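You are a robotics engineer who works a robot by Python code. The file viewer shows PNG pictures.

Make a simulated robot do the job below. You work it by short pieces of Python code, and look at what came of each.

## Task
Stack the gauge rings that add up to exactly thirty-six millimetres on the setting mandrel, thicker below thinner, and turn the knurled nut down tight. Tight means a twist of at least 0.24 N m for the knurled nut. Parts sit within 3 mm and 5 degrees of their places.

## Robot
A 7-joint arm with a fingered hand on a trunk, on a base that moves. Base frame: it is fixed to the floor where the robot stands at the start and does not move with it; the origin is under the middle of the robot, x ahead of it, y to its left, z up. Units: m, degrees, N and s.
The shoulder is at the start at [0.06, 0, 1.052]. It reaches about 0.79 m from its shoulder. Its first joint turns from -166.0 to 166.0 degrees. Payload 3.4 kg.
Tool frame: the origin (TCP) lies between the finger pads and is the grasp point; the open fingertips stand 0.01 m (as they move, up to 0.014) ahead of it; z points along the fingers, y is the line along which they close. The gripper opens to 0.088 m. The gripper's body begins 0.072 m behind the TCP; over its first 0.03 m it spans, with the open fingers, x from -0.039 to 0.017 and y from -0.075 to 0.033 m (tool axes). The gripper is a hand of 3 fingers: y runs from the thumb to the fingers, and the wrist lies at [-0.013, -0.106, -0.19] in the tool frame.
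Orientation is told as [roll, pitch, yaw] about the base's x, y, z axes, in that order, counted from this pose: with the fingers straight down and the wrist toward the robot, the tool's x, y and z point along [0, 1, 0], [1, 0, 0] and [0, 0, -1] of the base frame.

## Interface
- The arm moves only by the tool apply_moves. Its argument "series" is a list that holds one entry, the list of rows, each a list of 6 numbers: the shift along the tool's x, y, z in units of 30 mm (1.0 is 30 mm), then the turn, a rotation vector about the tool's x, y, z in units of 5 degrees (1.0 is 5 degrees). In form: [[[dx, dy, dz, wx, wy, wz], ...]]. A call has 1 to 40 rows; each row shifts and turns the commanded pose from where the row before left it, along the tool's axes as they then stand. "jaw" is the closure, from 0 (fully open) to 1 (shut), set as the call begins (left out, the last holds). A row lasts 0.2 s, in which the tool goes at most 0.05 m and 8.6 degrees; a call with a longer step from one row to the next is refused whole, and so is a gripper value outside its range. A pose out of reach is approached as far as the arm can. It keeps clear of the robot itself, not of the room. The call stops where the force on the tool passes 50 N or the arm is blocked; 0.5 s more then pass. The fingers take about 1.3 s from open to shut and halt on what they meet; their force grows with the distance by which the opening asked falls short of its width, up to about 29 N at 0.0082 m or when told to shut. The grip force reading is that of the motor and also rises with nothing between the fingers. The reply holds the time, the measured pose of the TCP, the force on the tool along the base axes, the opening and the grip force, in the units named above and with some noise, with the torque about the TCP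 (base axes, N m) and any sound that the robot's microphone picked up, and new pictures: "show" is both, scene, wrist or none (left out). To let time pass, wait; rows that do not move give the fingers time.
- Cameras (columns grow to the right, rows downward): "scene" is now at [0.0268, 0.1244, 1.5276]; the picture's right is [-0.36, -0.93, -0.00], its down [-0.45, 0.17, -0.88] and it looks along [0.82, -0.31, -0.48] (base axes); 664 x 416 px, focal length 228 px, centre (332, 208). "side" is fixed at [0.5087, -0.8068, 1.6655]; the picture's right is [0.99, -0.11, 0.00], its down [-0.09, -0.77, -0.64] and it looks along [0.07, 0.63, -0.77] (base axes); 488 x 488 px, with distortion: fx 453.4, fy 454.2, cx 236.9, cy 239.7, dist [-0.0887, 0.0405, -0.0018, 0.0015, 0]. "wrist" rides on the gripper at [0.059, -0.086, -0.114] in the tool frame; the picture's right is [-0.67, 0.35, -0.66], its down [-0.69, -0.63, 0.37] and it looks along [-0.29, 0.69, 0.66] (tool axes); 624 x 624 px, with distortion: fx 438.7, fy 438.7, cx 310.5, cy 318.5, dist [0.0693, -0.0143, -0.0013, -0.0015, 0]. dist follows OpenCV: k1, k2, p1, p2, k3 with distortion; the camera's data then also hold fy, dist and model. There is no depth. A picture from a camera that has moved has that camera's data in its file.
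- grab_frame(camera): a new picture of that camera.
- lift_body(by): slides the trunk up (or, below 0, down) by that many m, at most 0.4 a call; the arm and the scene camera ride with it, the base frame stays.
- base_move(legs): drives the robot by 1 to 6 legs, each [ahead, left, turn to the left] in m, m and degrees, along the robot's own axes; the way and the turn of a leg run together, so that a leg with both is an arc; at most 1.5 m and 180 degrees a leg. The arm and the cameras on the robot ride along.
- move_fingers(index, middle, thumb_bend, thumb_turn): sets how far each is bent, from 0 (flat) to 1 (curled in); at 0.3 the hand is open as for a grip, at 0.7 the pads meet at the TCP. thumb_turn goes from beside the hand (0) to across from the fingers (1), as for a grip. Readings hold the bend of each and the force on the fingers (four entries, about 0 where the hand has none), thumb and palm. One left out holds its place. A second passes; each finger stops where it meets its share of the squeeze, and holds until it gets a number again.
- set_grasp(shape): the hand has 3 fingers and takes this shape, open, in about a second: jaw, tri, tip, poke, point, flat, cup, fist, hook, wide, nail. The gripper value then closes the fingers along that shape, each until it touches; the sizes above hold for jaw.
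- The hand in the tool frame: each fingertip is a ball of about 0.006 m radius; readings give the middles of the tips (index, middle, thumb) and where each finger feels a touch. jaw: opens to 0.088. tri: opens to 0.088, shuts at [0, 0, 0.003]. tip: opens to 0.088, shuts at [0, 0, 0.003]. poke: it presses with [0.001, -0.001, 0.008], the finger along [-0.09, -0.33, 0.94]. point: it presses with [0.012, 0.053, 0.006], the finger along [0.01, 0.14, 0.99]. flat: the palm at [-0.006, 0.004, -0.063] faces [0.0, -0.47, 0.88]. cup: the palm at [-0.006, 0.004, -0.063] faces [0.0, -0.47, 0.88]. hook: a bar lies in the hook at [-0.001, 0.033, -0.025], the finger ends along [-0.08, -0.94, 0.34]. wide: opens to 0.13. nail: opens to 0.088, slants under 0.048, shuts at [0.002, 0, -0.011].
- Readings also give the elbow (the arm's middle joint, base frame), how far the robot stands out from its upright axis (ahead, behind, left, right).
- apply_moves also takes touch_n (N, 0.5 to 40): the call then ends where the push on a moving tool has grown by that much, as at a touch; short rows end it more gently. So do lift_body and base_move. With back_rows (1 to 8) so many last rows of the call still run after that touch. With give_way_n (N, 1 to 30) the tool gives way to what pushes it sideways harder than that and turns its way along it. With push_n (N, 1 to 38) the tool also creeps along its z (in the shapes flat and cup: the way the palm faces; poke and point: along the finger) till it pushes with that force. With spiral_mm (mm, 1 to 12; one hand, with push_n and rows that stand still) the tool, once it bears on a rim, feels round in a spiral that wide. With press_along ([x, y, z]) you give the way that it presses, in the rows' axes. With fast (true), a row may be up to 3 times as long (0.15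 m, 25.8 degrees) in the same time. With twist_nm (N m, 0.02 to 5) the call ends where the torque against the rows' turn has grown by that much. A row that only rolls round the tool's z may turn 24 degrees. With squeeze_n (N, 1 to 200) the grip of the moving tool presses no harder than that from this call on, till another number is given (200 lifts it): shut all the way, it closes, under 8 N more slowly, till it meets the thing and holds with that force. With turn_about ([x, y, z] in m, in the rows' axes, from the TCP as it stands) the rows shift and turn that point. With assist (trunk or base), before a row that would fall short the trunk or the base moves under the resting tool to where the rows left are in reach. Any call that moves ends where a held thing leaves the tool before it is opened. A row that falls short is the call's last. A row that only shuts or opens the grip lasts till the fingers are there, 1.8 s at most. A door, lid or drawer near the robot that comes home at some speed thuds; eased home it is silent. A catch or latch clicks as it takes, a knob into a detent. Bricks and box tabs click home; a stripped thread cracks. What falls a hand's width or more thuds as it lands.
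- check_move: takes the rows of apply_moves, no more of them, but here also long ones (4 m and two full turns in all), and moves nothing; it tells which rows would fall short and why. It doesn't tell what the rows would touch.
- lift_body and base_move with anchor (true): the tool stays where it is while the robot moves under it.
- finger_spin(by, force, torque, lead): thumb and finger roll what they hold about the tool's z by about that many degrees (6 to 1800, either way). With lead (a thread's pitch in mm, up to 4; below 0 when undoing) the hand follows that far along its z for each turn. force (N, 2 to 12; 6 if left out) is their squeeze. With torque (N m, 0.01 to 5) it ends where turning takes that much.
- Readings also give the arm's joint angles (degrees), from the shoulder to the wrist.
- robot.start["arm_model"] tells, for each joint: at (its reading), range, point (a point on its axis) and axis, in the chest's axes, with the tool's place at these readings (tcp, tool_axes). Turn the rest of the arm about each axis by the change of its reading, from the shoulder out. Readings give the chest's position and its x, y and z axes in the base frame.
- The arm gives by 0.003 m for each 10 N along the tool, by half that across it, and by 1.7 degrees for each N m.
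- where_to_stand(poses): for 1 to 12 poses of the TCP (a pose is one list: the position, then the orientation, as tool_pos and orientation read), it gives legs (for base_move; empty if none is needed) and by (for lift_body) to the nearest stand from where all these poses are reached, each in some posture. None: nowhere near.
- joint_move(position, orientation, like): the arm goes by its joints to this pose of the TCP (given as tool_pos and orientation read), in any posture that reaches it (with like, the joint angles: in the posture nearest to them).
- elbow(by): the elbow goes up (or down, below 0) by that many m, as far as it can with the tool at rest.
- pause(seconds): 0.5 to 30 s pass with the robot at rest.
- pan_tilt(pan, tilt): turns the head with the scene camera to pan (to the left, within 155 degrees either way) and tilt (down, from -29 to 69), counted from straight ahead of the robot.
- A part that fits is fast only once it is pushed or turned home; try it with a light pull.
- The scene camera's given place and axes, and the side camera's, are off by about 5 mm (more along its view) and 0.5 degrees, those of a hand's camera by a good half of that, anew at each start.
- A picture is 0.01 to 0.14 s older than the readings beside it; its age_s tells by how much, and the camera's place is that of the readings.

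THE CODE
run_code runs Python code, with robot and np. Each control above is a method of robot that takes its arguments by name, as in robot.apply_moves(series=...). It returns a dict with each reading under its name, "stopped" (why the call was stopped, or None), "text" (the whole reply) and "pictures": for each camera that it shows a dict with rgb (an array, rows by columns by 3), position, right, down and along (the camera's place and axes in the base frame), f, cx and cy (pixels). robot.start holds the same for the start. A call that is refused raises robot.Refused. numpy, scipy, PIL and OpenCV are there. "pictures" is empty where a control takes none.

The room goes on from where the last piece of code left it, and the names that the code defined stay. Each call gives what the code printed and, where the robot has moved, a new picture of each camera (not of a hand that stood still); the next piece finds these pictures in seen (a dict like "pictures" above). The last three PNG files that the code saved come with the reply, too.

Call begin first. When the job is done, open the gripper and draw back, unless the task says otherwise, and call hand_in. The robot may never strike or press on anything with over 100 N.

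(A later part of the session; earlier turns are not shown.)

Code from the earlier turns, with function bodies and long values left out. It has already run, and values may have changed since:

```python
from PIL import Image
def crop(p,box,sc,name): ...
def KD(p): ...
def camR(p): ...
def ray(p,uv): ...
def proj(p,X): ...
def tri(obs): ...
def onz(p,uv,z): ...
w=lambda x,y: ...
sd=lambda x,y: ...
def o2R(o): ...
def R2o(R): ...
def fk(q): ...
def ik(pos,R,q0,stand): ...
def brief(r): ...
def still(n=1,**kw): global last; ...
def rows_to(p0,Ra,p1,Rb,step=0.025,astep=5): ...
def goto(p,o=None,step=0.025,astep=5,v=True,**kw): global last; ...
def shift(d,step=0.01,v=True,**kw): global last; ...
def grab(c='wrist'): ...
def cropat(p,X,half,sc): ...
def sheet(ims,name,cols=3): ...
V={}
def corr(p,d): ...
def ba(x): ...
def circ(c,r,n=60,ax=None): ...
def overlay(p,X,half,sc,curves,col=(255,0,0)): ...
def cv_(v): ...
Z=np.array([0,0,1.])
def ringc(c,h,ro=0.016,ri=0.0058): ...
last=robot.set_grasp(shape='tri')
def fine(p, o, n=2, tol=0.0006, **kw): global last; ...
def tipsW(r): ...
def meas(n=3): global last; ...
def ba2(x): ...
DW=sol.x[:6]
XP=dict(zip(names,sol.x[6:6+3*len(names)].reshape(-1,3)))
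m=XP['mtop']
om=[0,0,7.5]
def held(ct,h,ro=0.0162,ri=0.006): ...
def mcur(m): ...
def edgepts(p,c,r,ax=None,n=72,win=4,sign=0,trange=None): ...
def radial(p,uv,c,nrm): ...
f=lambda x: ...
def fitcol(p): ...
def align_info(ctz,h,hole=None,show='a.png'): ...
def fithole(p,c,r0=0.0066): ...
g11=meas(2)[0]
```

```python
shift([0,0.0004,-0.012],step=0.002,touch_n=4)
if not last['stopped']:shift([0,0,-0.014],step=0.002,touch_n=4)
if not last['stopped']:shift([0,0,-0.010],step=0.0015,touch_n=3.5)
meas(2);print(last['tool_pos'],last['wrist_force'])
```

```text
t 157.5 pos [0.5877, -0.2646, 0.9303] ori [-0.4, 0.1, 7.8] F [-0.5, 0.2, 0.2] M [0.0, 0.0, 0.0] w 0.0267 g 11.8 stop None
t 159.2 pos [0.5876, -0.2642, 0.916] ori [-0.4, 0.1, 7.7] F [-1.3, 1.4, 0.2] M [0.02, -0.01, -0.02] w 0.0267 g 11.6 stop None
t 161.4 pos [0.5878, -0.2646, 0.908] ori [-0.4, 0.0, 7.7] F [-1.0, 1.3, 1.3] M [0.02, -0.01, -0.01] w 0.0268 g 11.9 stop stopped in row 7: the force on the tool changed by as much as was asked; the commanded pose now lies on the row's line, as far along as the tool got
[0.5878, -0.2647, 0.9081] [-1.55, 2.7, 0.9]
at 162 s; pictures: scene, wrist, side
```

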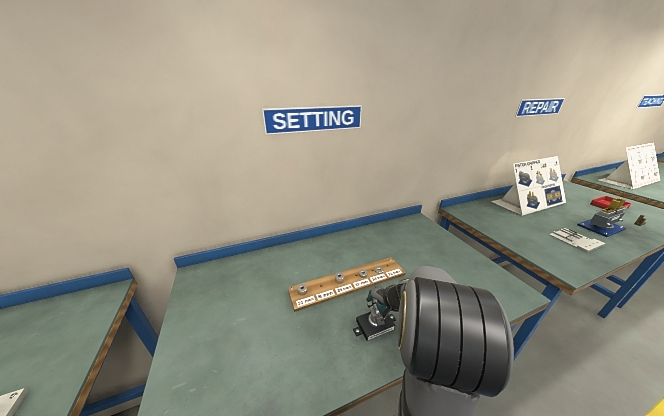

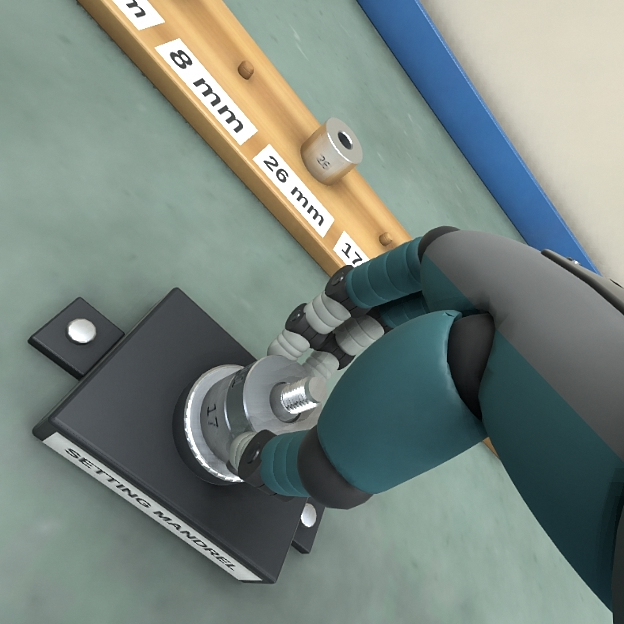

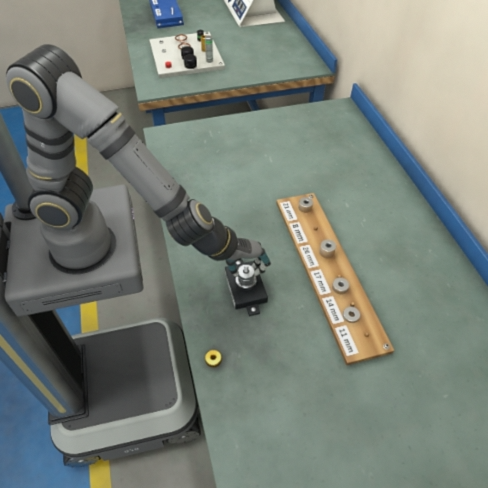

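```python
still(5,jaw=0.45);brief(last)
shift([0,0,0.02],step=0.005);goto([0.5876,-0.2657,0.97],om,step=0.012);meas(1);V['s11']=grab()
c=XP['r8']
goto([c[0],c[1],0.96],om,step=0.02);goto([c[0]+.002,c[1],0.89],om,step=0.008);meas(2);print(last['tool_pos'],last['orientation'],last['joint angles'])
p=corr(grab(),DW)
c2,rr=fithole(p,c);print(c2,rr)
sheet([overlay(p,c+Z*.01,100,3.5,ringc(c2,.008,.0162,rr)+[tipsW(last)]),cropat(corr(V['s11'],DW),m-Z*.03,100,3.5)[0]],'a.png')
```

```text
t 164.6 pos [0.5878, -0.266, 0.9095] ori [-0.4, 0.0, 7.7] F [0.1, -0.9, 0.1] M [0.01, -0.04, 0.01] w 0.049 g 0.0 stop None
t 165.8 pos [0.5881, -0.2651, 0.9289] ori [-0.4, 0.1, 7.7] F [0.0, -0.1, 0.4] M [0.01, -0.03, -0.03] w 0.049 g 0.0 stop None
t 167.9 pos [0.588, -0.2649, 0.9697] ori [0.1, 0.2, 7.2] F [-0.6, 0.0, 0.1] M [-0.01, -0.01, 0.0] w 0.049 g 0.0 stop None
t 172.2 pos [0.7902, -0.3679, 0.9602] ori [0.0, 0.0, 7.8] F [-0.9, -0.4, -0.1] M [-0.02, -0.04, -0.01] w 0.049 g 0.2 stop None
t 174.4 pos [0.7932, -0.3688, 0.8898] ori [0.1, 0.0, 7.8] F [0.6, 0.2, -0.5] M [0.0, 0.03, 0.01] w 0.049 g 0.1 stop None
[0.7932, -0.3688, 0.88985] [0.05, 0.0, 7.8] [27.3, 52.2, -15.3, 65.3, 51.3, 41.7, -66.5]
[ 0.78916998 -0.36715511  0.87218039] 0.006432190523595866
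at 175 s; pictures: scene, wrist, side, a.png
```

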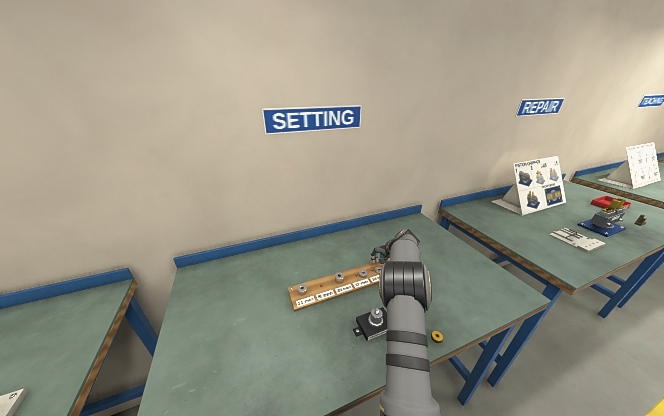

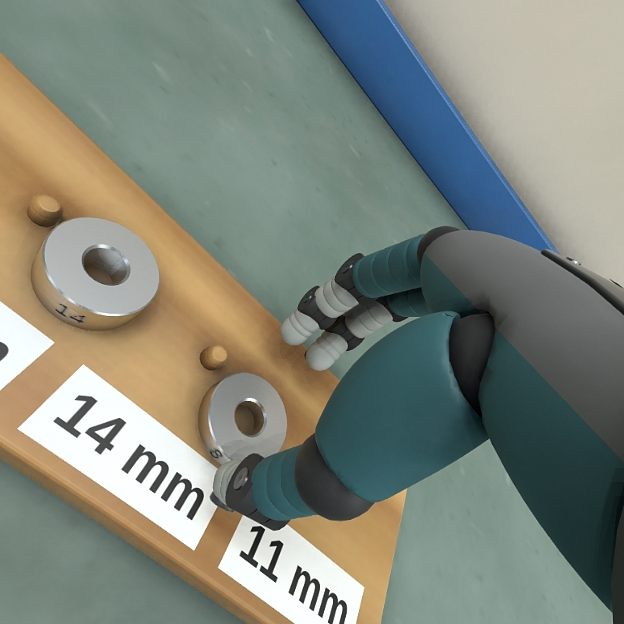

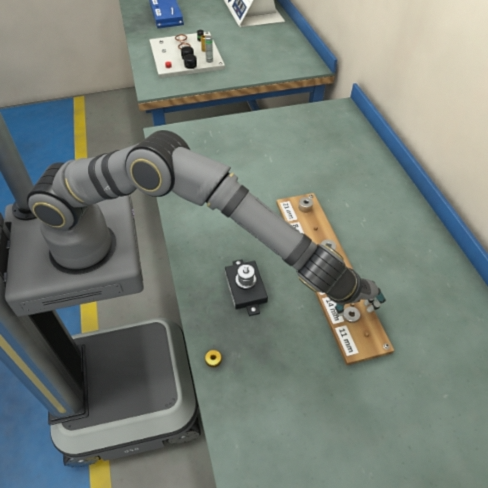

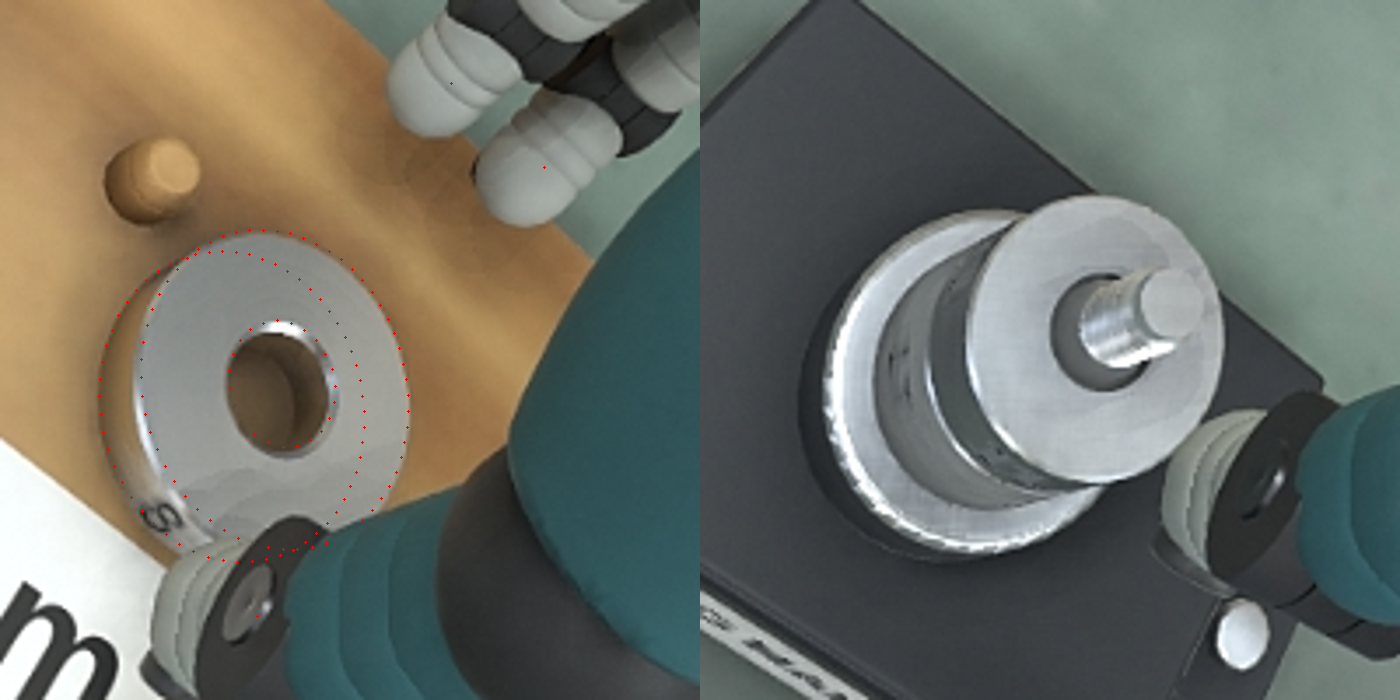

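```python
still(3,jaw=0.51)
shift([-0.0015,0.0015,-0.008],step=0.004,touch_n=3);meas(1);print(last['tool_pos'])
shift([0,0,-0.013],step=0.0015,touch_n=2.5);meas(2);print(last['tool_pos'],last['wrist_force'],last.get('touch'),last['finger forces'])
r=still(8,jaw=1.0,squeeze_n=10)
g8=meas(2)[0];print(g8,last['wrist_force'],last['fingertips'],last['finger forces'],last.get('touch'),last['width']);V['g8']=grab()
shift([0,0,0.005],step=0.002)
print(meas(3),last['wrist_force'],last['fingertips'],last['finger forces'],last.get('touch'))
V['h8']=grab()
sheet([Image.fromarray(V[k]['rgb']).crop((190,300,370,480)).resize((720,720),Image.BICUBIC) for k in['g8','h8']],'a.png')
```

```text
t 177.5 pos [0.7916, -0.3665, 0.8808] ori [0.1, 0.0, 7.8] F [0.2, -0.1, -0.3] M [-0.02, -0.03, 0.0] w 0.0427 g 0.0 stop None
[0.7915, -0.3663, 0.8807]
t 180.3 pos [0.7904, -0.3643, 0.875] ori [0.0, 0.0, 7.8] F [0.1, 0.0, 0.8] M [-0.01, -0.01, 0.01] w 0.0429 g 0.0 stop stopped in row 9: the force on the tool changed by as much as was asked; the commanded pose now lies on the row's line, as far along as the tool got
[0.7905, -0.3642, 0.8755] [-0.4, 0.25, 2.0] [None, [-0.0101, 0.0268, 0.0107], None] [0.0, 2.5, 0.1, 0.0, 0.0, 0.0]
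[ 0.79055 -0.3643   0.87545] [0.5, -0.15, 1.9] [[0.0073, 0.0095, 0.0017], [-0.0077, 0.0181, 0.0034], [0.0003, -0.0181, 0.0021]] [0.2, 8.5, 0.0, 0.0, 6.8, 0.1] [None, [-0.0082, 0.016, 0.0045], [-0.0018, -0.0137, 0.0018]] 0.0218
t 185.9 pos [0.7923, -0.3648, 0.8786] ori [0.0, 0.0, 7.8] F [0.5, 0.6, -0.7] M [0.03, -0.02, 0.02] w 0.02 g 4.1 stop None
(array([ 0.7922, -0.3647,  0.8786]), array([1.11022302e-16, 0.00000000e+00, 0.00000000e+00])) [0.06667, 0.5, -0.43333] [[0.0073, 0.0111, 0.0029], [-0.0069, 0.0184, 0.0043], [0.0003, -0.019, 0.003]] [0.0, 3.6, 0.0, 0.0, 3.6, 0.1] [None, [-0.0066, 0.014, 0.0038], [-0.0024, -0.0146, 0.0033]]
at 187 s; pictures: scene, wrist, side, a.png
```

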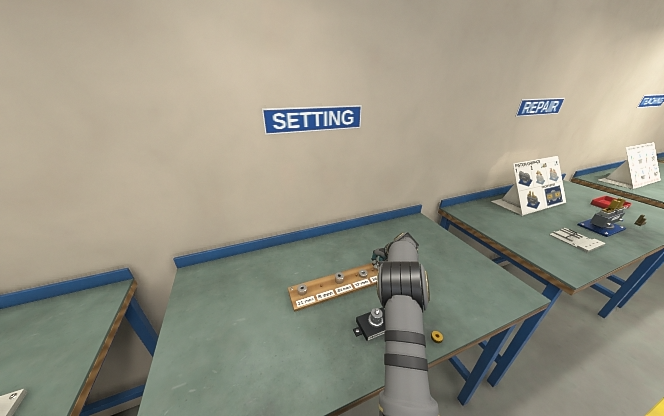

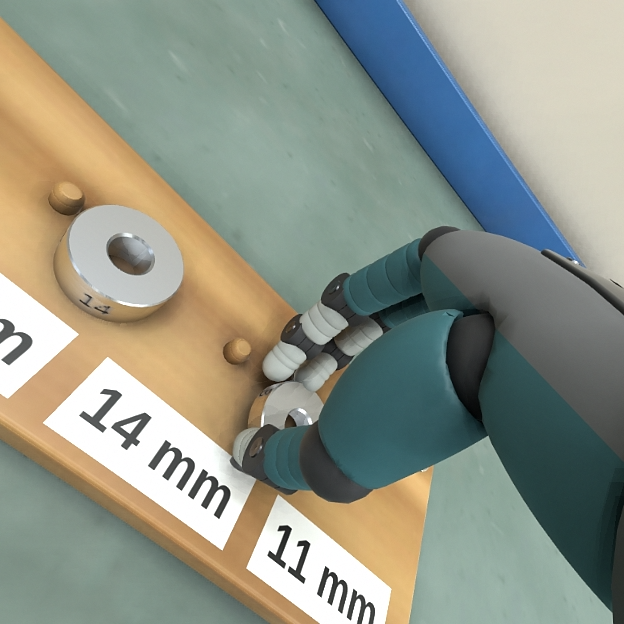

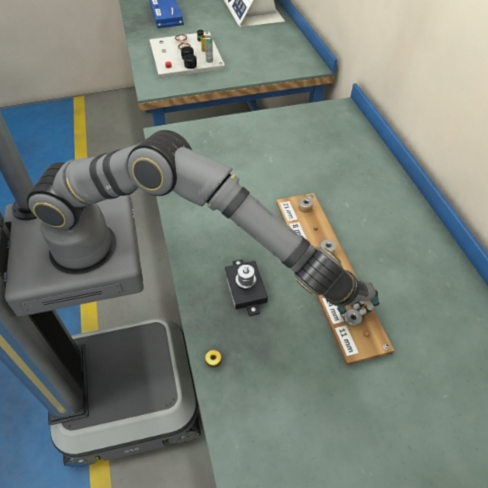

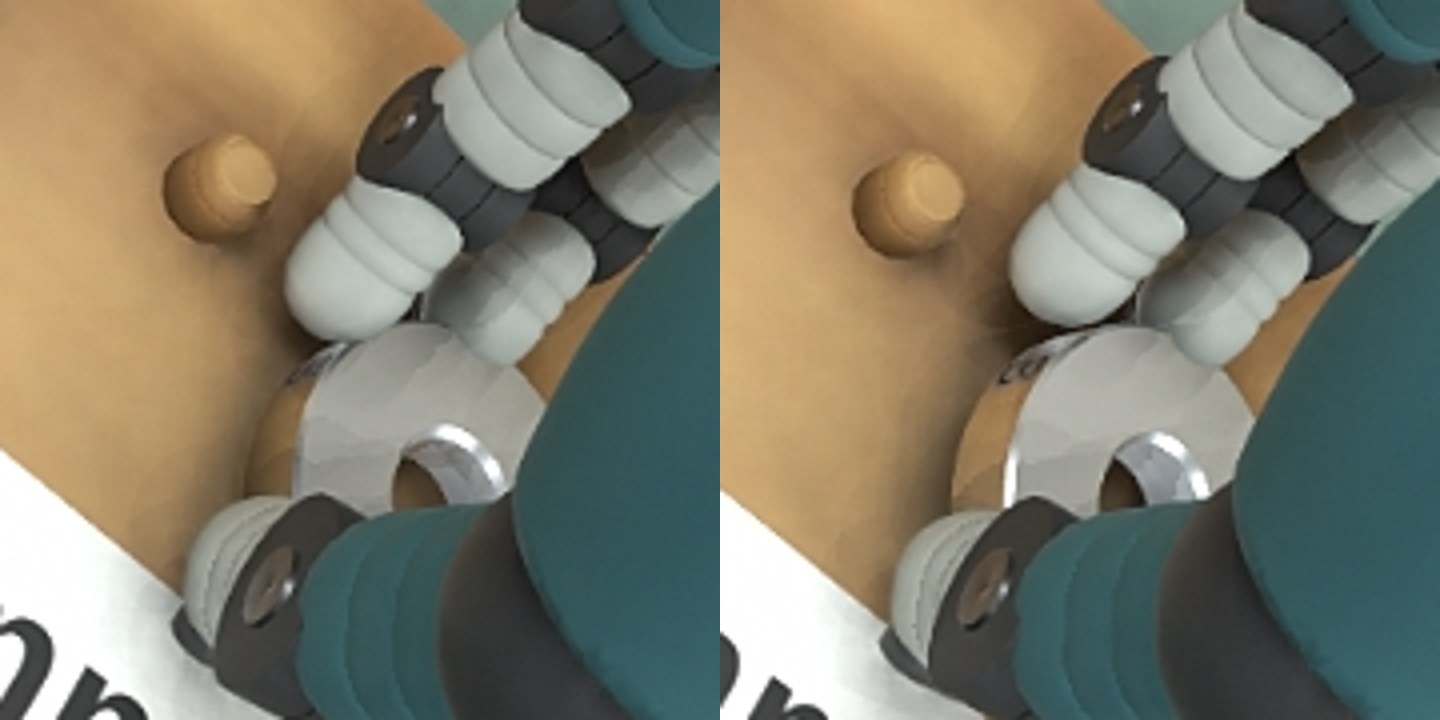

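```python
shift([0,0,-0.0035],step=0.001,touch_n=2.0)
still(5,jaw=0.45);brief(last)
shift([0,0,0.022],step=0.005);meas(2);print(last['tool_pos'],last['orientation'])
p=corr(grab(),DW)
overlay(p,c+Z*.01,100,4,[tipsW(last)]).save('a.png');print(cropat(p,c+Z*.01,100,4)[1])
```

```text
t 188.4 pos [0.792, -0.3645, 0.8767] ori [0.1, 0.0, 7.8] F [-0.1, -1.1, -1.4] M [0.02, 0.03, 0.0] w 0.0202 g 4.6 stop None
t 190.7 pos [0.792, -0.3646, 0.8768] ori [0.0, 0.0, 7.8] F [-0.8, 1.4, 0.8] M [0.02, 0.05, 0.0] w 0.0494 g 0.1 stop None
t 192.0 pos [0.7913, -0.3662, 0.8966] ori [0.0, 0.0, 7.8] F [0.3, -0.2, 0.9] M [-0.01, -0.03, 0.03] w 0.0494 g 0.0 stop None
[0.7914, -0.3661, 0.8966] [0.0, 0.0, 7.8]
(161, 314, 361, 514)
at 193 s; pictures: scene, wrist, side, a.png
```

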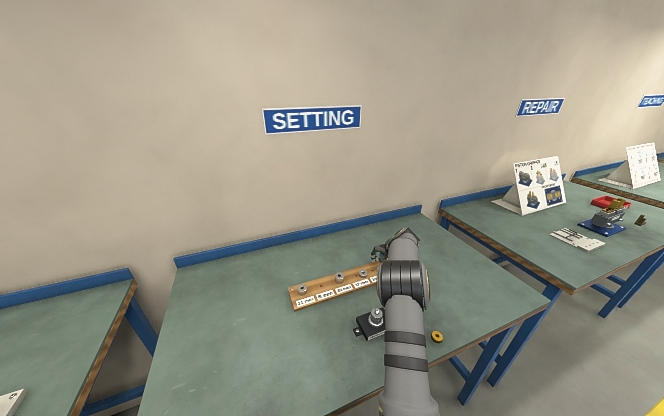

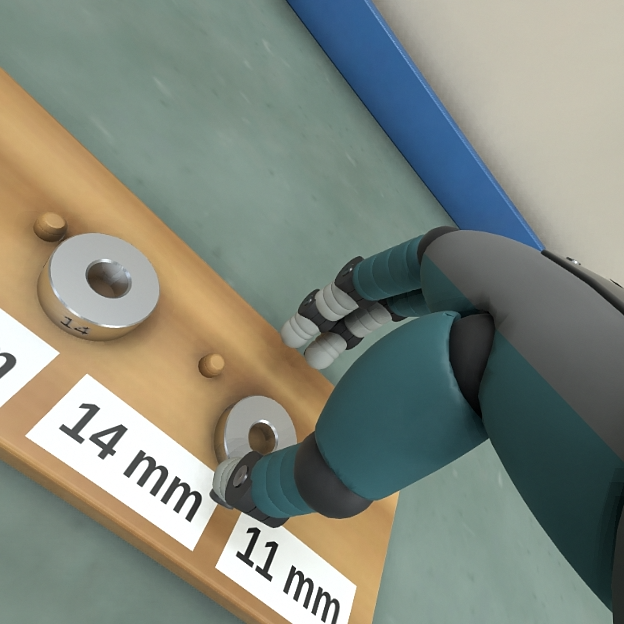

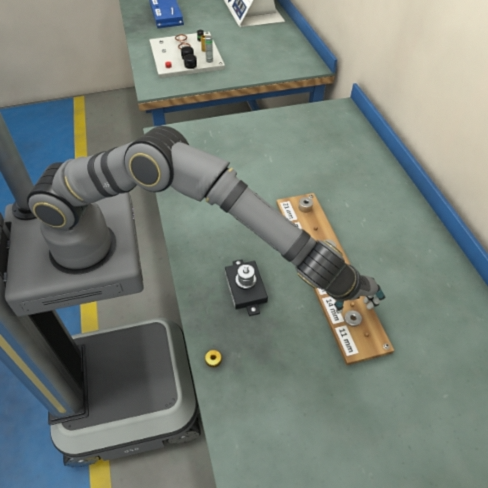

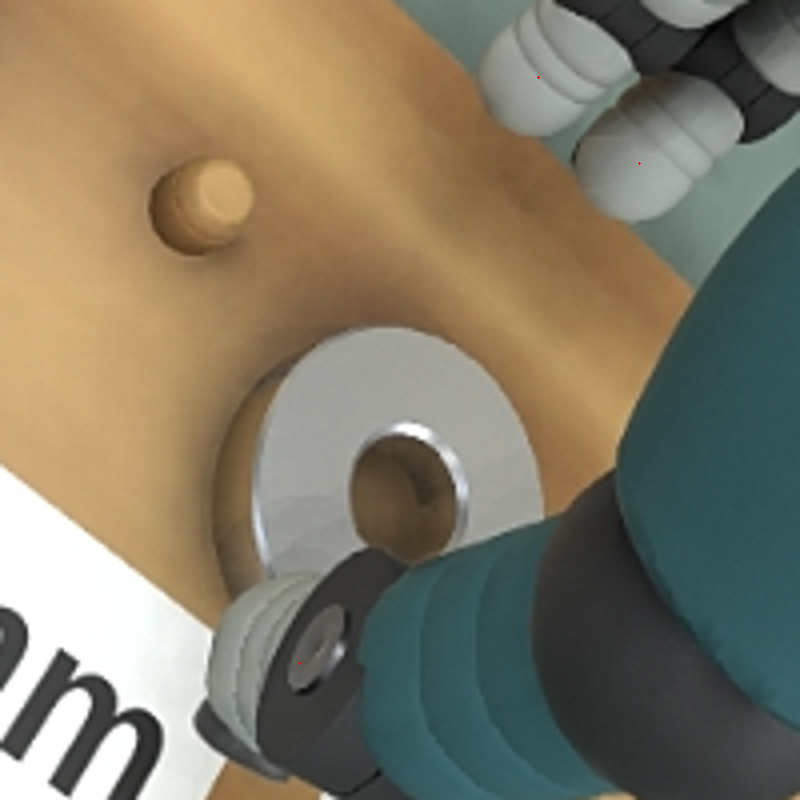

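```python
c=onz(p,(263,437.2),0.8722);c,rr=fithole(p,c);print(c,rr)
def intool(p,X):
    R=o2R(last['orientation']);return R.T@(X-np.array(last['tool_pos']))
goto([c[0]+.0022,c[1]+.0008,0.89],om,step=0.003);goto([c[0]+.0022,c[1]+.0008,0.879],om,step=0.002)
meas(2);p=corr(grab(),DW);c,rr=fithole(p,c);print(last['tool_pos'],c,rr,'ring in tool mm',(intool(p,c)*1000).round(1))
overlay(p,c,100,4,ringc(c,.008,.0162,rr)+[tipsW(last)]).save('a.png')
```

```text
[ 0.79081861 -0.37717035  0.8722    ] 0.006217545411974912
t 194.5 pos [0.7927, -0.3749, 0.8908] ori [0.0, 0.0, 7.3] F [-0.1, -0.6, -0.3] M [0.0, -0.03, -0.01] w 0.0494 g 0.0 stop None
t 196.1 pos [0.7945, -0.3766, 0.8791] ori [0.1, 0.0, 7.3] F [0.2, 0.5, 1.0] M [0.0, -0.01, -0.04] w 0.0494 g 0.1 stop None
[0.7945, -0.3767, 0.87905] [ 0.78976727 -0.37578088  0.8722    ] 0.006278794975676398 ring in tool mm [ 1.5 -4.6  6.9]
at 197 s; pictures: scene, wrist, side, a.png
```

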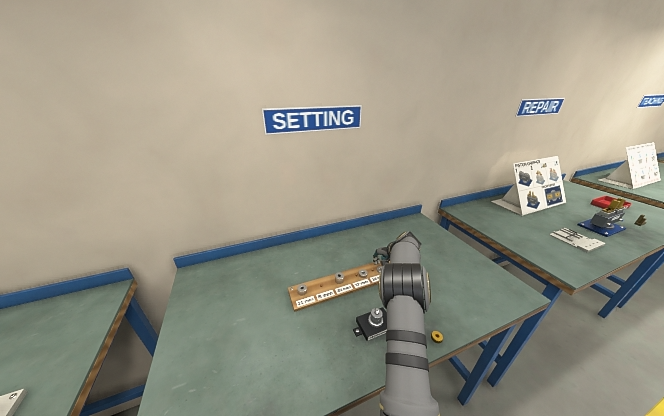

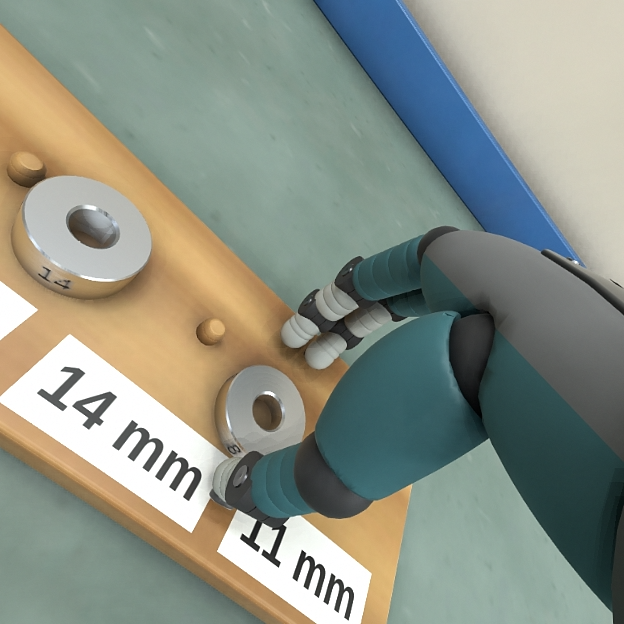

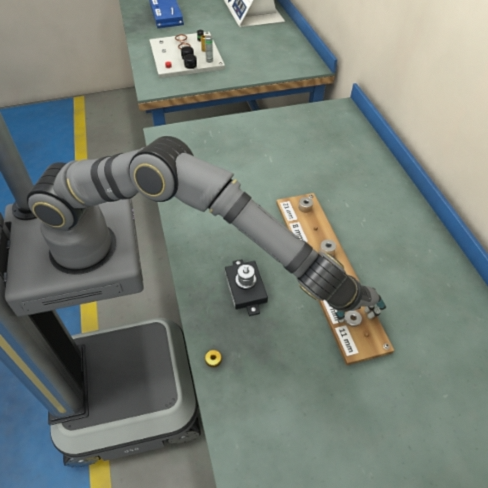

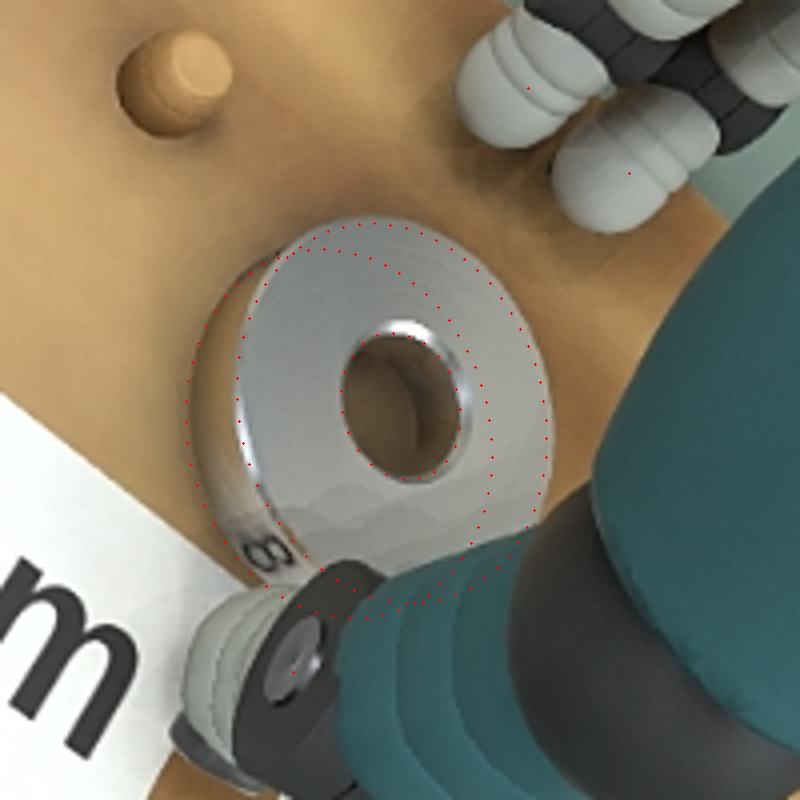

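```python
# wrist camera in the tool frame (averaged), for in-hand measures
Ts=[];Rs=[]
for i in range(4):
    r=robot.grab_frame(camera='wrist');q=r['pictures']['wrist'];meas(1);R=o2R(last['orientation'])
    Ts.append(R.T@(q['position']-np.array(last['tool_pos'])));Rs.append(camR(q)@R)
print(np.round(Ts,4),np.mean(Rs,0).round(3))
def toolcam(q):
    t=dict(q);t['position']=np.array([0.059,-0.086,-0.114]);t['right'],t['down'],t['along']=np.mean(Rs,0);return corr(t,DW)
for k,z,u in[('g17',-0.0047,(292,401.5)),('h11',-0.0006,(287,401.5))]:
    t=toolcam(V[k]);print(k,(fithole(t,onz(t,u,z))[0]*1000).round(1))
def ring_tool(ztop,guess=(0,-0.002)):
    meas(1);t=toolcam(grab());X,rr=fithole(t,np.r_[guess,last['tool_pos'][2]-ztop]);print('tcp',last['tool_pos'],'F',last['wrist_force'],'ring in tool',(X*1000).round(1),round(rr*1000,1));return X,t
X,t=ring_tool(0.8722,(0.0015,-0.0046))
```

```text
[[ 0.059  -0.0853 -0.1144]
 [ 0.059  -0.0853 -0.1144]
 [ 0.059  -0.0853 -0.1144]
 [ 0.059  -0.0853 -0.1144]] [[-0.671  0.349 -0.654]
 [-0.685 -0.629  0.366]
 [-0.284  0.694  0.662]]
g17 [ 1.5 -4.  -4.7]
h11 [ 0.7 -2.9 -0.6]
tcp [0.7945, -0.3767, 0.8791] F [0.0, -1.0, -0.2] ring in tool [ 1.7 -5.5  6.9] 6.2
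at 200 s; pictures: scene, wrist, side
```

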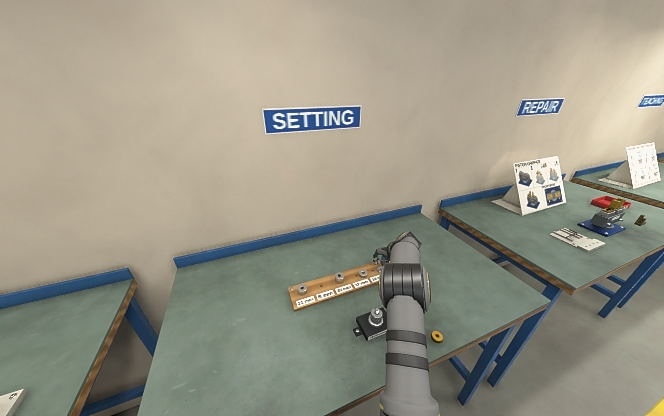

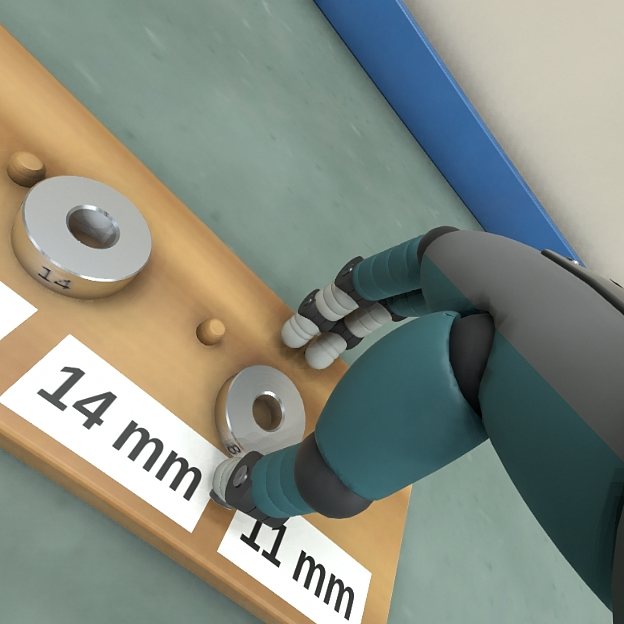

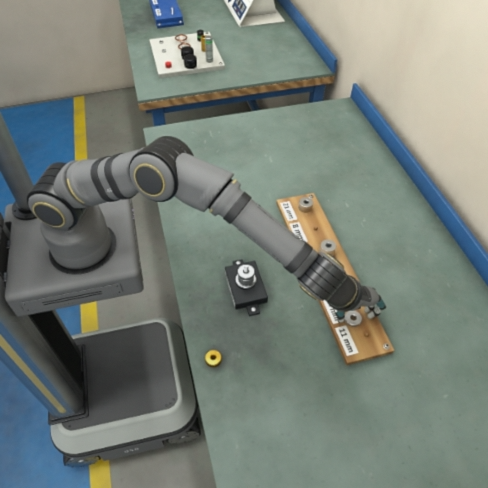

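```python
shift([-0.0015,0.0002,-0.0025],step=0.001)
still(3,jaw=0.54)
X,t=ring_tool(0.8722,(0.001,-0.0035));print(last['finger forces'],last.get('touch'),last['fingertips'])
```

```text
t 200.5 pos [0.7921, -0.377, 0.8759] ori [0.0, 0.0, 7.3] F [-0.8, 0.7, 0.3] M [-0.01, 0.01, -0.02] w 0.0494 g 0.1 stop None
tcp [0.7921, -0.377, 0.8756] F [0.5, 0.4, 0.3] ring in tool [ 2.3 -4.1  3.4] 6.2
[0.1, 0.1, 0.1, 0.0, 0.0, 0.1] None [[0.0067, 0.026, 0.0041], [-0.0081, 0.0264, 0.0031], [0.0007, -0.0272, 0.0028]]
at 202 s; pictures: scene, wrist, side
```

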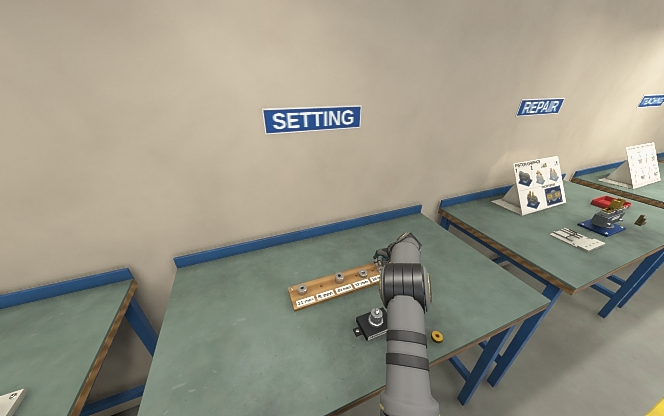

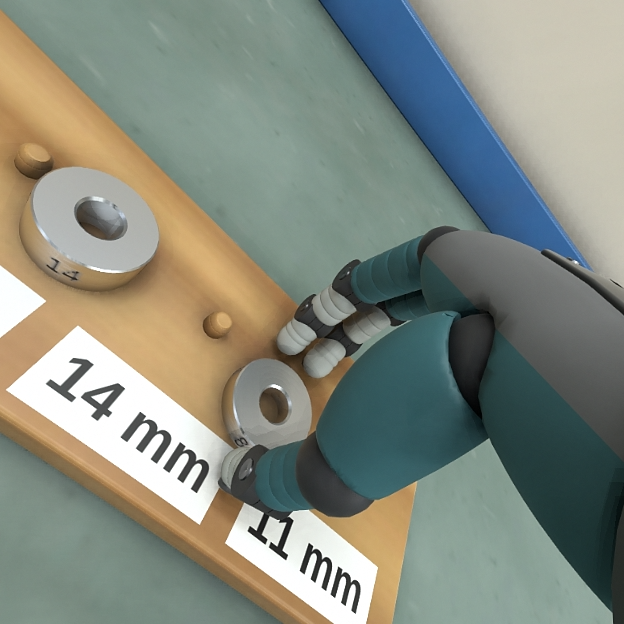

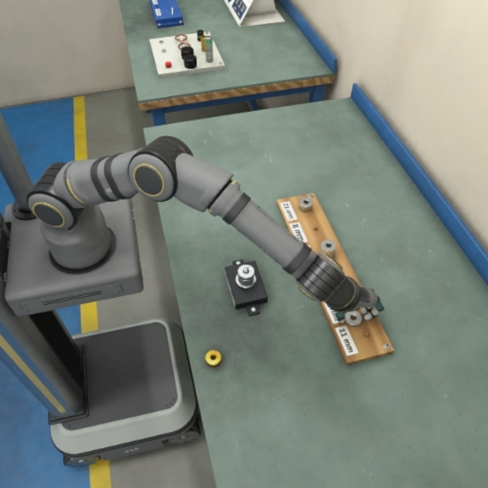

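```python
shift([-0.0004,0.0008,-0.0009],step=0.001)
X,t=ring_tool(0.8722,(0.001,-0.0035));print(last['finger forces'],last.get('touch'))
r=still(8,jaw=1.0,squeeze_n=7)
g8=meas(2)[0];print(g8,last['wrist_force'],last['fingertips'],last['finger forces'],last.get('touch'),last['width']);V['g8']=grab()
shift([0,0,0.005],step=0.002)
print(meas(3),last['wrist_force'],last['fingertips'],last['finger forces'],last.get('touch'))
V['h8']=grab()
sheet([Image.fromarray(V[k]['rgb']).crop((190,300,370,480)).resize((720,720),Image.BICUBIC) for k in['g8','h8']],'a.png')
```

```text
t 202.8 pos [0.7917, -0.3759, 0.8752] ori [0.0, 0.0, 7.3] F [-0.5, 0.2, 0.6] M [0.02, -0.01, 0.01] w 0.0403 g 0.1 stop None
tcp [0.792, -0.3754, 0.8748] F [0.2, 0.5, -0.6] ring in tool [ 0.7 -4.   2.6] 6.2
[0.0, 0.1, 0.0, 0.0, 0.0, 0.0] None
[ 0.7919 -0.3755  0.875 ] [-0.05, -0.65, 0.5] [[0.0072, 0.0191, 0.0028], [-0.0078, 0.02, 0.0026], [-0.0002, -0.0212, 0.0016]] [3.3, 2.9, 0.0, 0.0, 6.0, 0.1] [[0.005, 0.0143, 0.0034], [-0.0061, 0.0155, 0.0028], [-0.0006, -0.0165, 0.0046]] 0.0278
t 208.0 pos [0.792, -0.3754, 0.8802] ori [0.1, 0.0, 7.3] F [0.0, 0.0, -0.9] M [-0.01, -0.04, -0.03] w 0.024 g 6.9 stop None
(array([ 0.7921, -0.3755,  0.8803]), array([0., 0., 0.])) [0.26667, -0.06667, -0.96667] [[0.0071, 0.0144, 0.0027], [-0.0084, 0.0176, 0.0024], [-0.0004, -0.0176, 0.0021]] [3.3, 2.6, 0.0, 0.0, 5.8, 0.1] [[0.005, 0.0122, 0.0038], [-0.0054, 0.0146, 0.0027], [-0.0038, -0.0191, 0.0093]]
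at 210 s; pictures: scene, wrist, side, a.png
```

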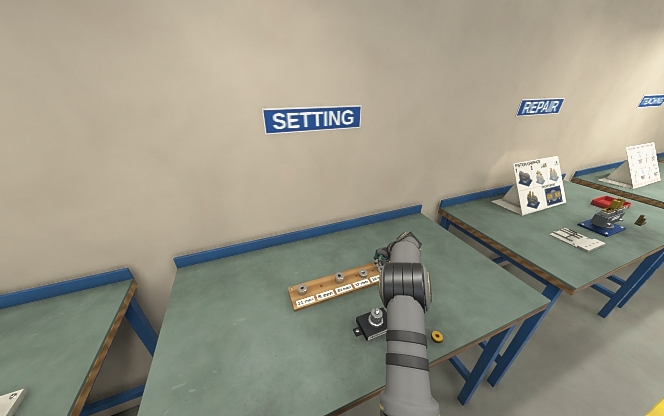

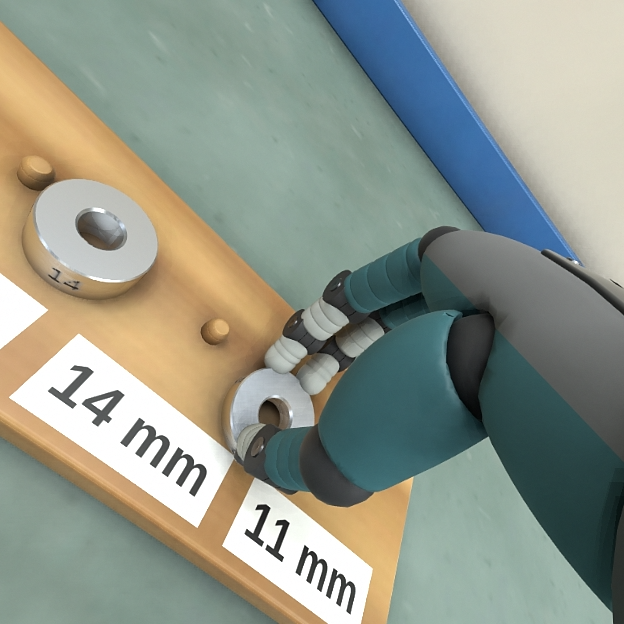

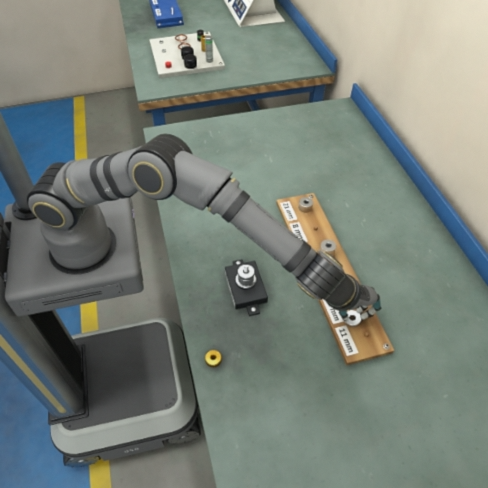

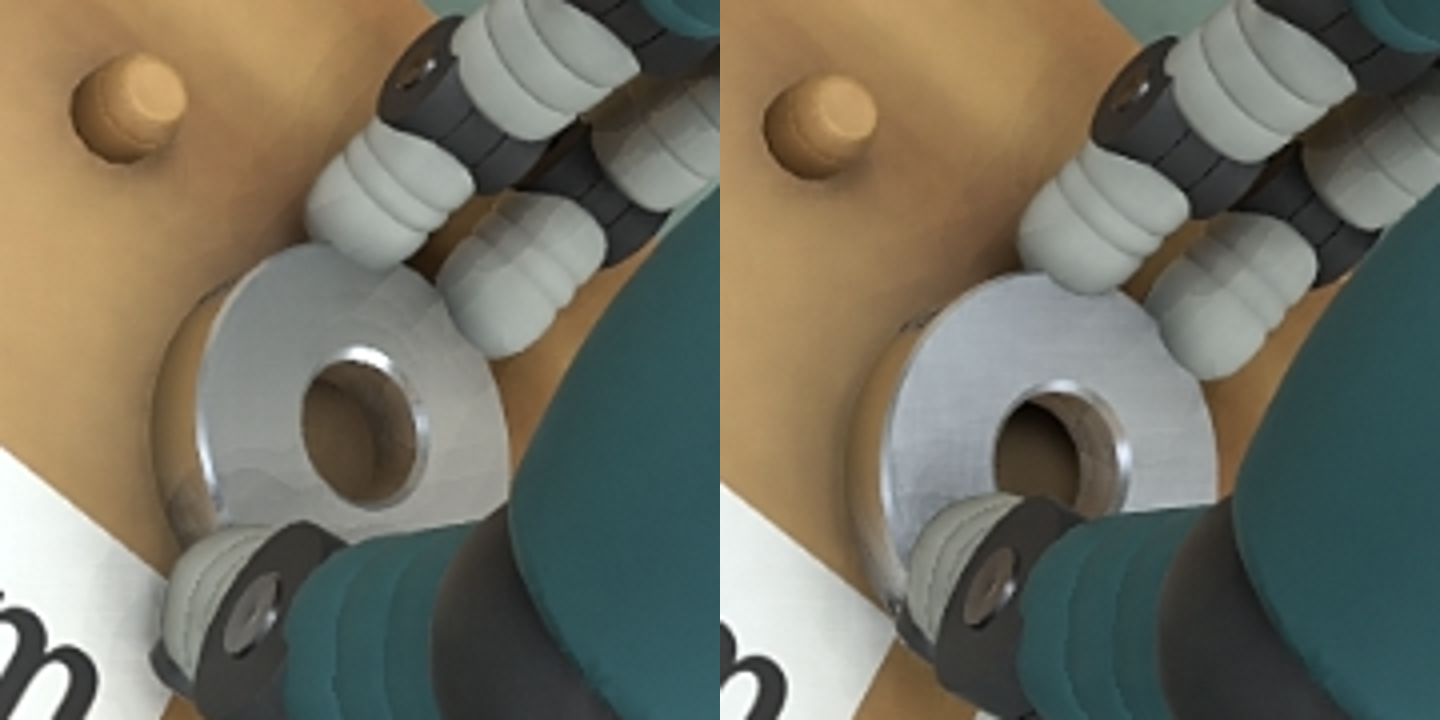

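```python
shift([0,0,-0.002],step=0.001)
still(5,jaw=0.47);brief(last)
shift([0,0,0.004],step=0.002)
o8=[-1,-2.2,7.5]
meas(1);goto(last['tool_pos'],o8)
meas(2);p=corr(grab(),DW);c,rr=fithole(p,c);c,rr=fithole(p,c);print(last['tool_pos'],last['orientation'],c,rr,'ring in tool mm',(intool(p,c)*1000).round(1))
overlay(p,c,100,4,ringc(c,.008,.0162,rr)+[tipsW(last)]).save('a.png')
```

```text
t 210.0 pos [0.7921, -0.3755, 0.8803] ori [0.0, 0.0, 7.3] F [0.1, -0.6, -0.4] M [0.03, 0.04, 0.02] w 0.0233 g 6.9 stop None
t 212.2 pos [0.792, -0.3755, 0.8797] ori [0.0, 0.0, 7.3] F [0.1, 0.0, 0.0] M [-0.03, -0.01, 0.03] w 0.0468 g 0.0 stop None
t 213.0 pos [0.7924, -0.3755, 0.8831] ori [0.1, 0.0, 7.3] F [0.1, -0.6, -0.3] M [-0.01, -0.01, -0.01] w 0.0468 g 0.1 stop None
t 214.1 pos [0.7927, -0.3759, 0.8828] ori [-0.9, -2.3, 7.8] F [-0.2, -0.1, 0.8] M [0.0, -0.01, 0.01] w 0.0468 g 0.0 stop None
[0.7922, -0.3756, 0.8822] [-0.8, -2.35, 7.75] [ 0.78695379 -0.37919378  0.8722    ] 0.006319579534847879 ring in tool mm [-2.7 -6.1  9.8]
at 215 s; pictures: scene, wrist, side, a.png
```

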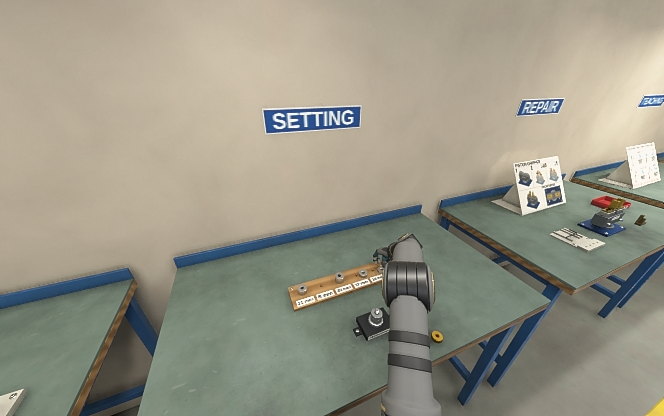

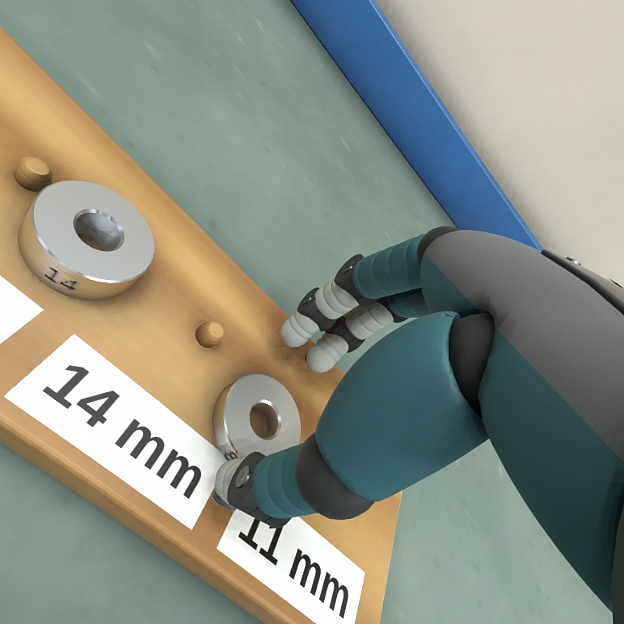

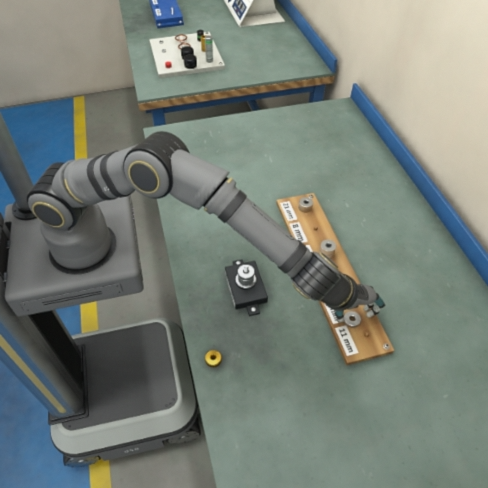

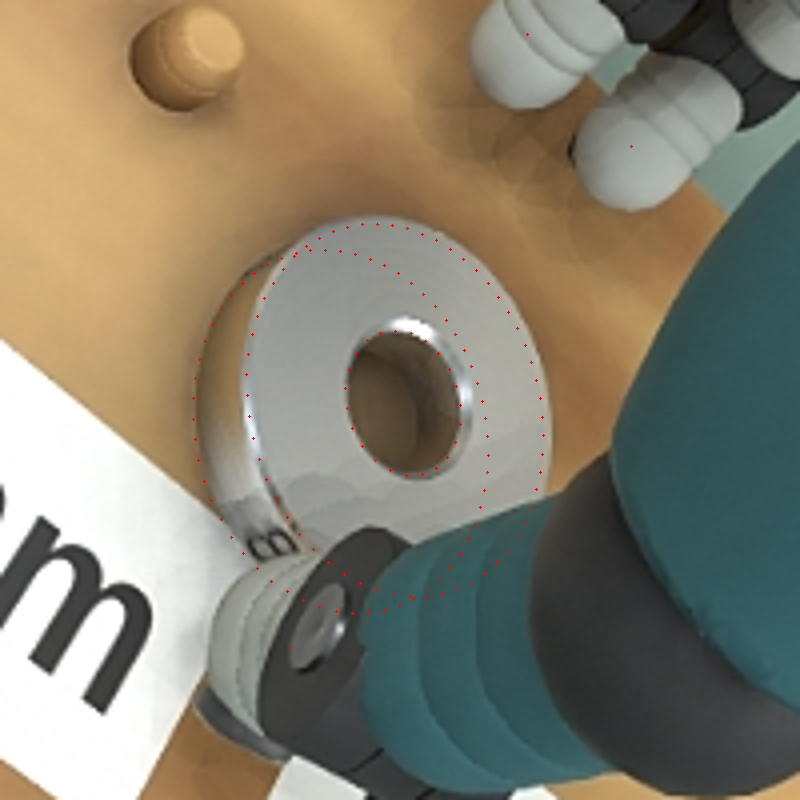

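```python
shift([-0.0025,-0.0038,-0.003],step=0.0015);shift([0,0,-0.0035],step=0.001)
still(3,jaw=0.55)
X,t=ring_tool(0.8722,(0.001,-0.0035));print(last['finger forces'],last.get('touch'))
```

```text
t 216.3 pos [0.791, -0.379, 0.8789] ori [-0.7, -2.4, 7.8] F [0.3, -0.5, 0.1] M [-0.01, -0.01, 0.0] w 0.0468 g 0.0 stop None
t 217.4 pos [0.7905, -0.381, 0.876] ori [-0.7, -2.4, 7.8] F [-0.5, -0.7, 0.7] M [0.01, 0.01, 0.0] w 0.0468 g 0.1 stop None
tcp [0.7904, -0.381, 0.8758] F [-0.6, 0.2, 0.1] ring in tool [ 3.2 -3.5  3.6] 6.1
[0.0, 0.0, 0.1, 0.1, 0.0, 0.0] None
at 219 s; pictures: scene, wrist, side
```

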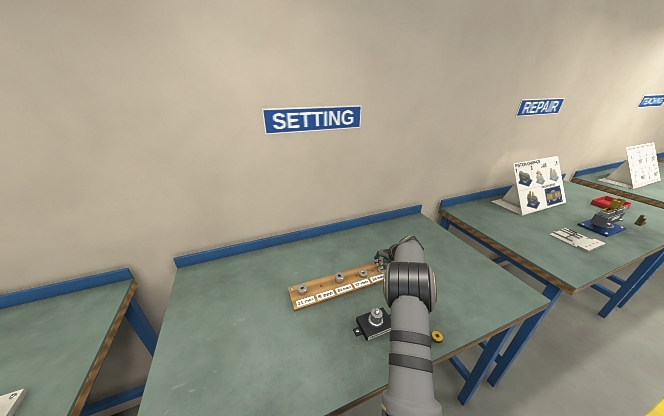

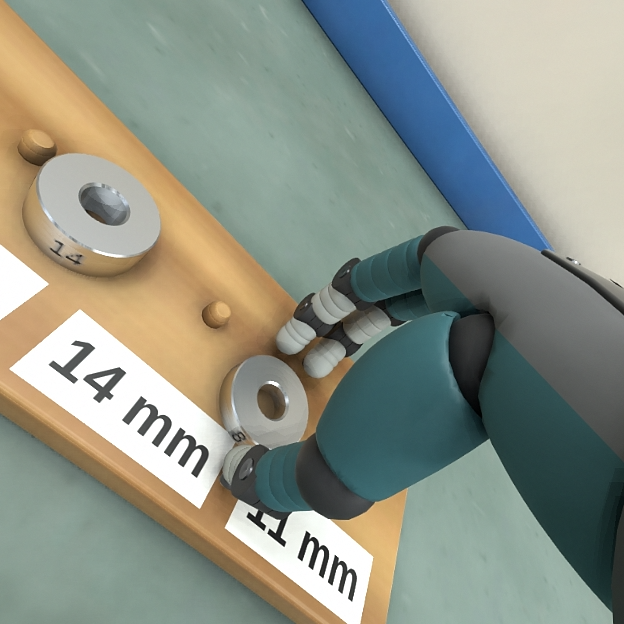

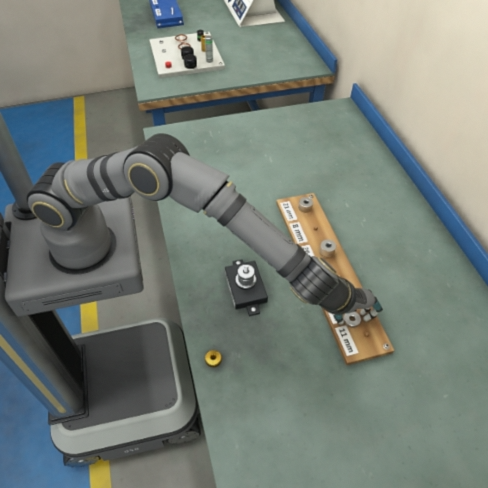

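```python
shift([-0.0002,0.0016,0],step=0.001)
still(3,jaw=0.585)
X,t=ring_tool(0.8722,(0.001,-0.0035));print(last['width'],last['finger forces'],last.get('touch'))
for i in range(7):
    shift([0,0,-0.0007],v=False);meas(1);print(last['tool_pos'],last['wrist_force'],last['finger forces'],last.get('touch'))
    if last['wrist_force'][2]>3.5:break
X,t=ring_tool(0.8722,(0.001,-0.0035));print(last['fingertips'])
```

```text
t 219.8 pos [0.7885, -0.3775, 0.877] ori [-0.9, -2.4, 7.9] F [-0.4, -0.2, 0.7] M [0.01, -0.01, -0.02] w 0.0403 g 0.0 stop None
tcp [0.7885, -0.3774, 0.877] F [0.1, -0.6, -0.8] ring in tool [ 1.  -1.8  4.8] 6.2
0.037 [0.1, 0.0, 0.1, 0.0, 0.1, 0.1] None
[0.7885, -0.3774, 0.8765] [0.7, -0.3, 0.6] [0.1, 0.0, 0.0, 0.0, 0.1, 0.0] None
[0.7879, -0.3781, 0.8751] [-0.2, 0.4, 0.1] [0.0, 0.0, 0.0, 0.1, 0.0, 0.1] None
[0.7873, -0.3782, 0.876] [0.9, -0.4, 2.0] [0.1, 0.0, 0.0, 0.0, 1.9, 0.0] [None, None, [0.0033, -0.0278, 0.0098]]
[0.7872, -0.3782, 0.8757] [0.9, -0.4, 4.6] [0.1, 0.0, 0.1, 0.0, 4.3, 0.1] [None, None, [0.0029, -0.0278, 0.01]]
tcp [0.7873, -0.3782, 0.8755] F [1.3, -0.2, 3.8] ring in tool [ 0.4 -2.6  3.3] 6.1
[[0.0072, 0.0235, 0.0029], [-0.0079, 0.0239, 0.0031], [0.0001, -0.0251, 0.0019]]
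at 226 s; pictures: scene, wrist, side
```

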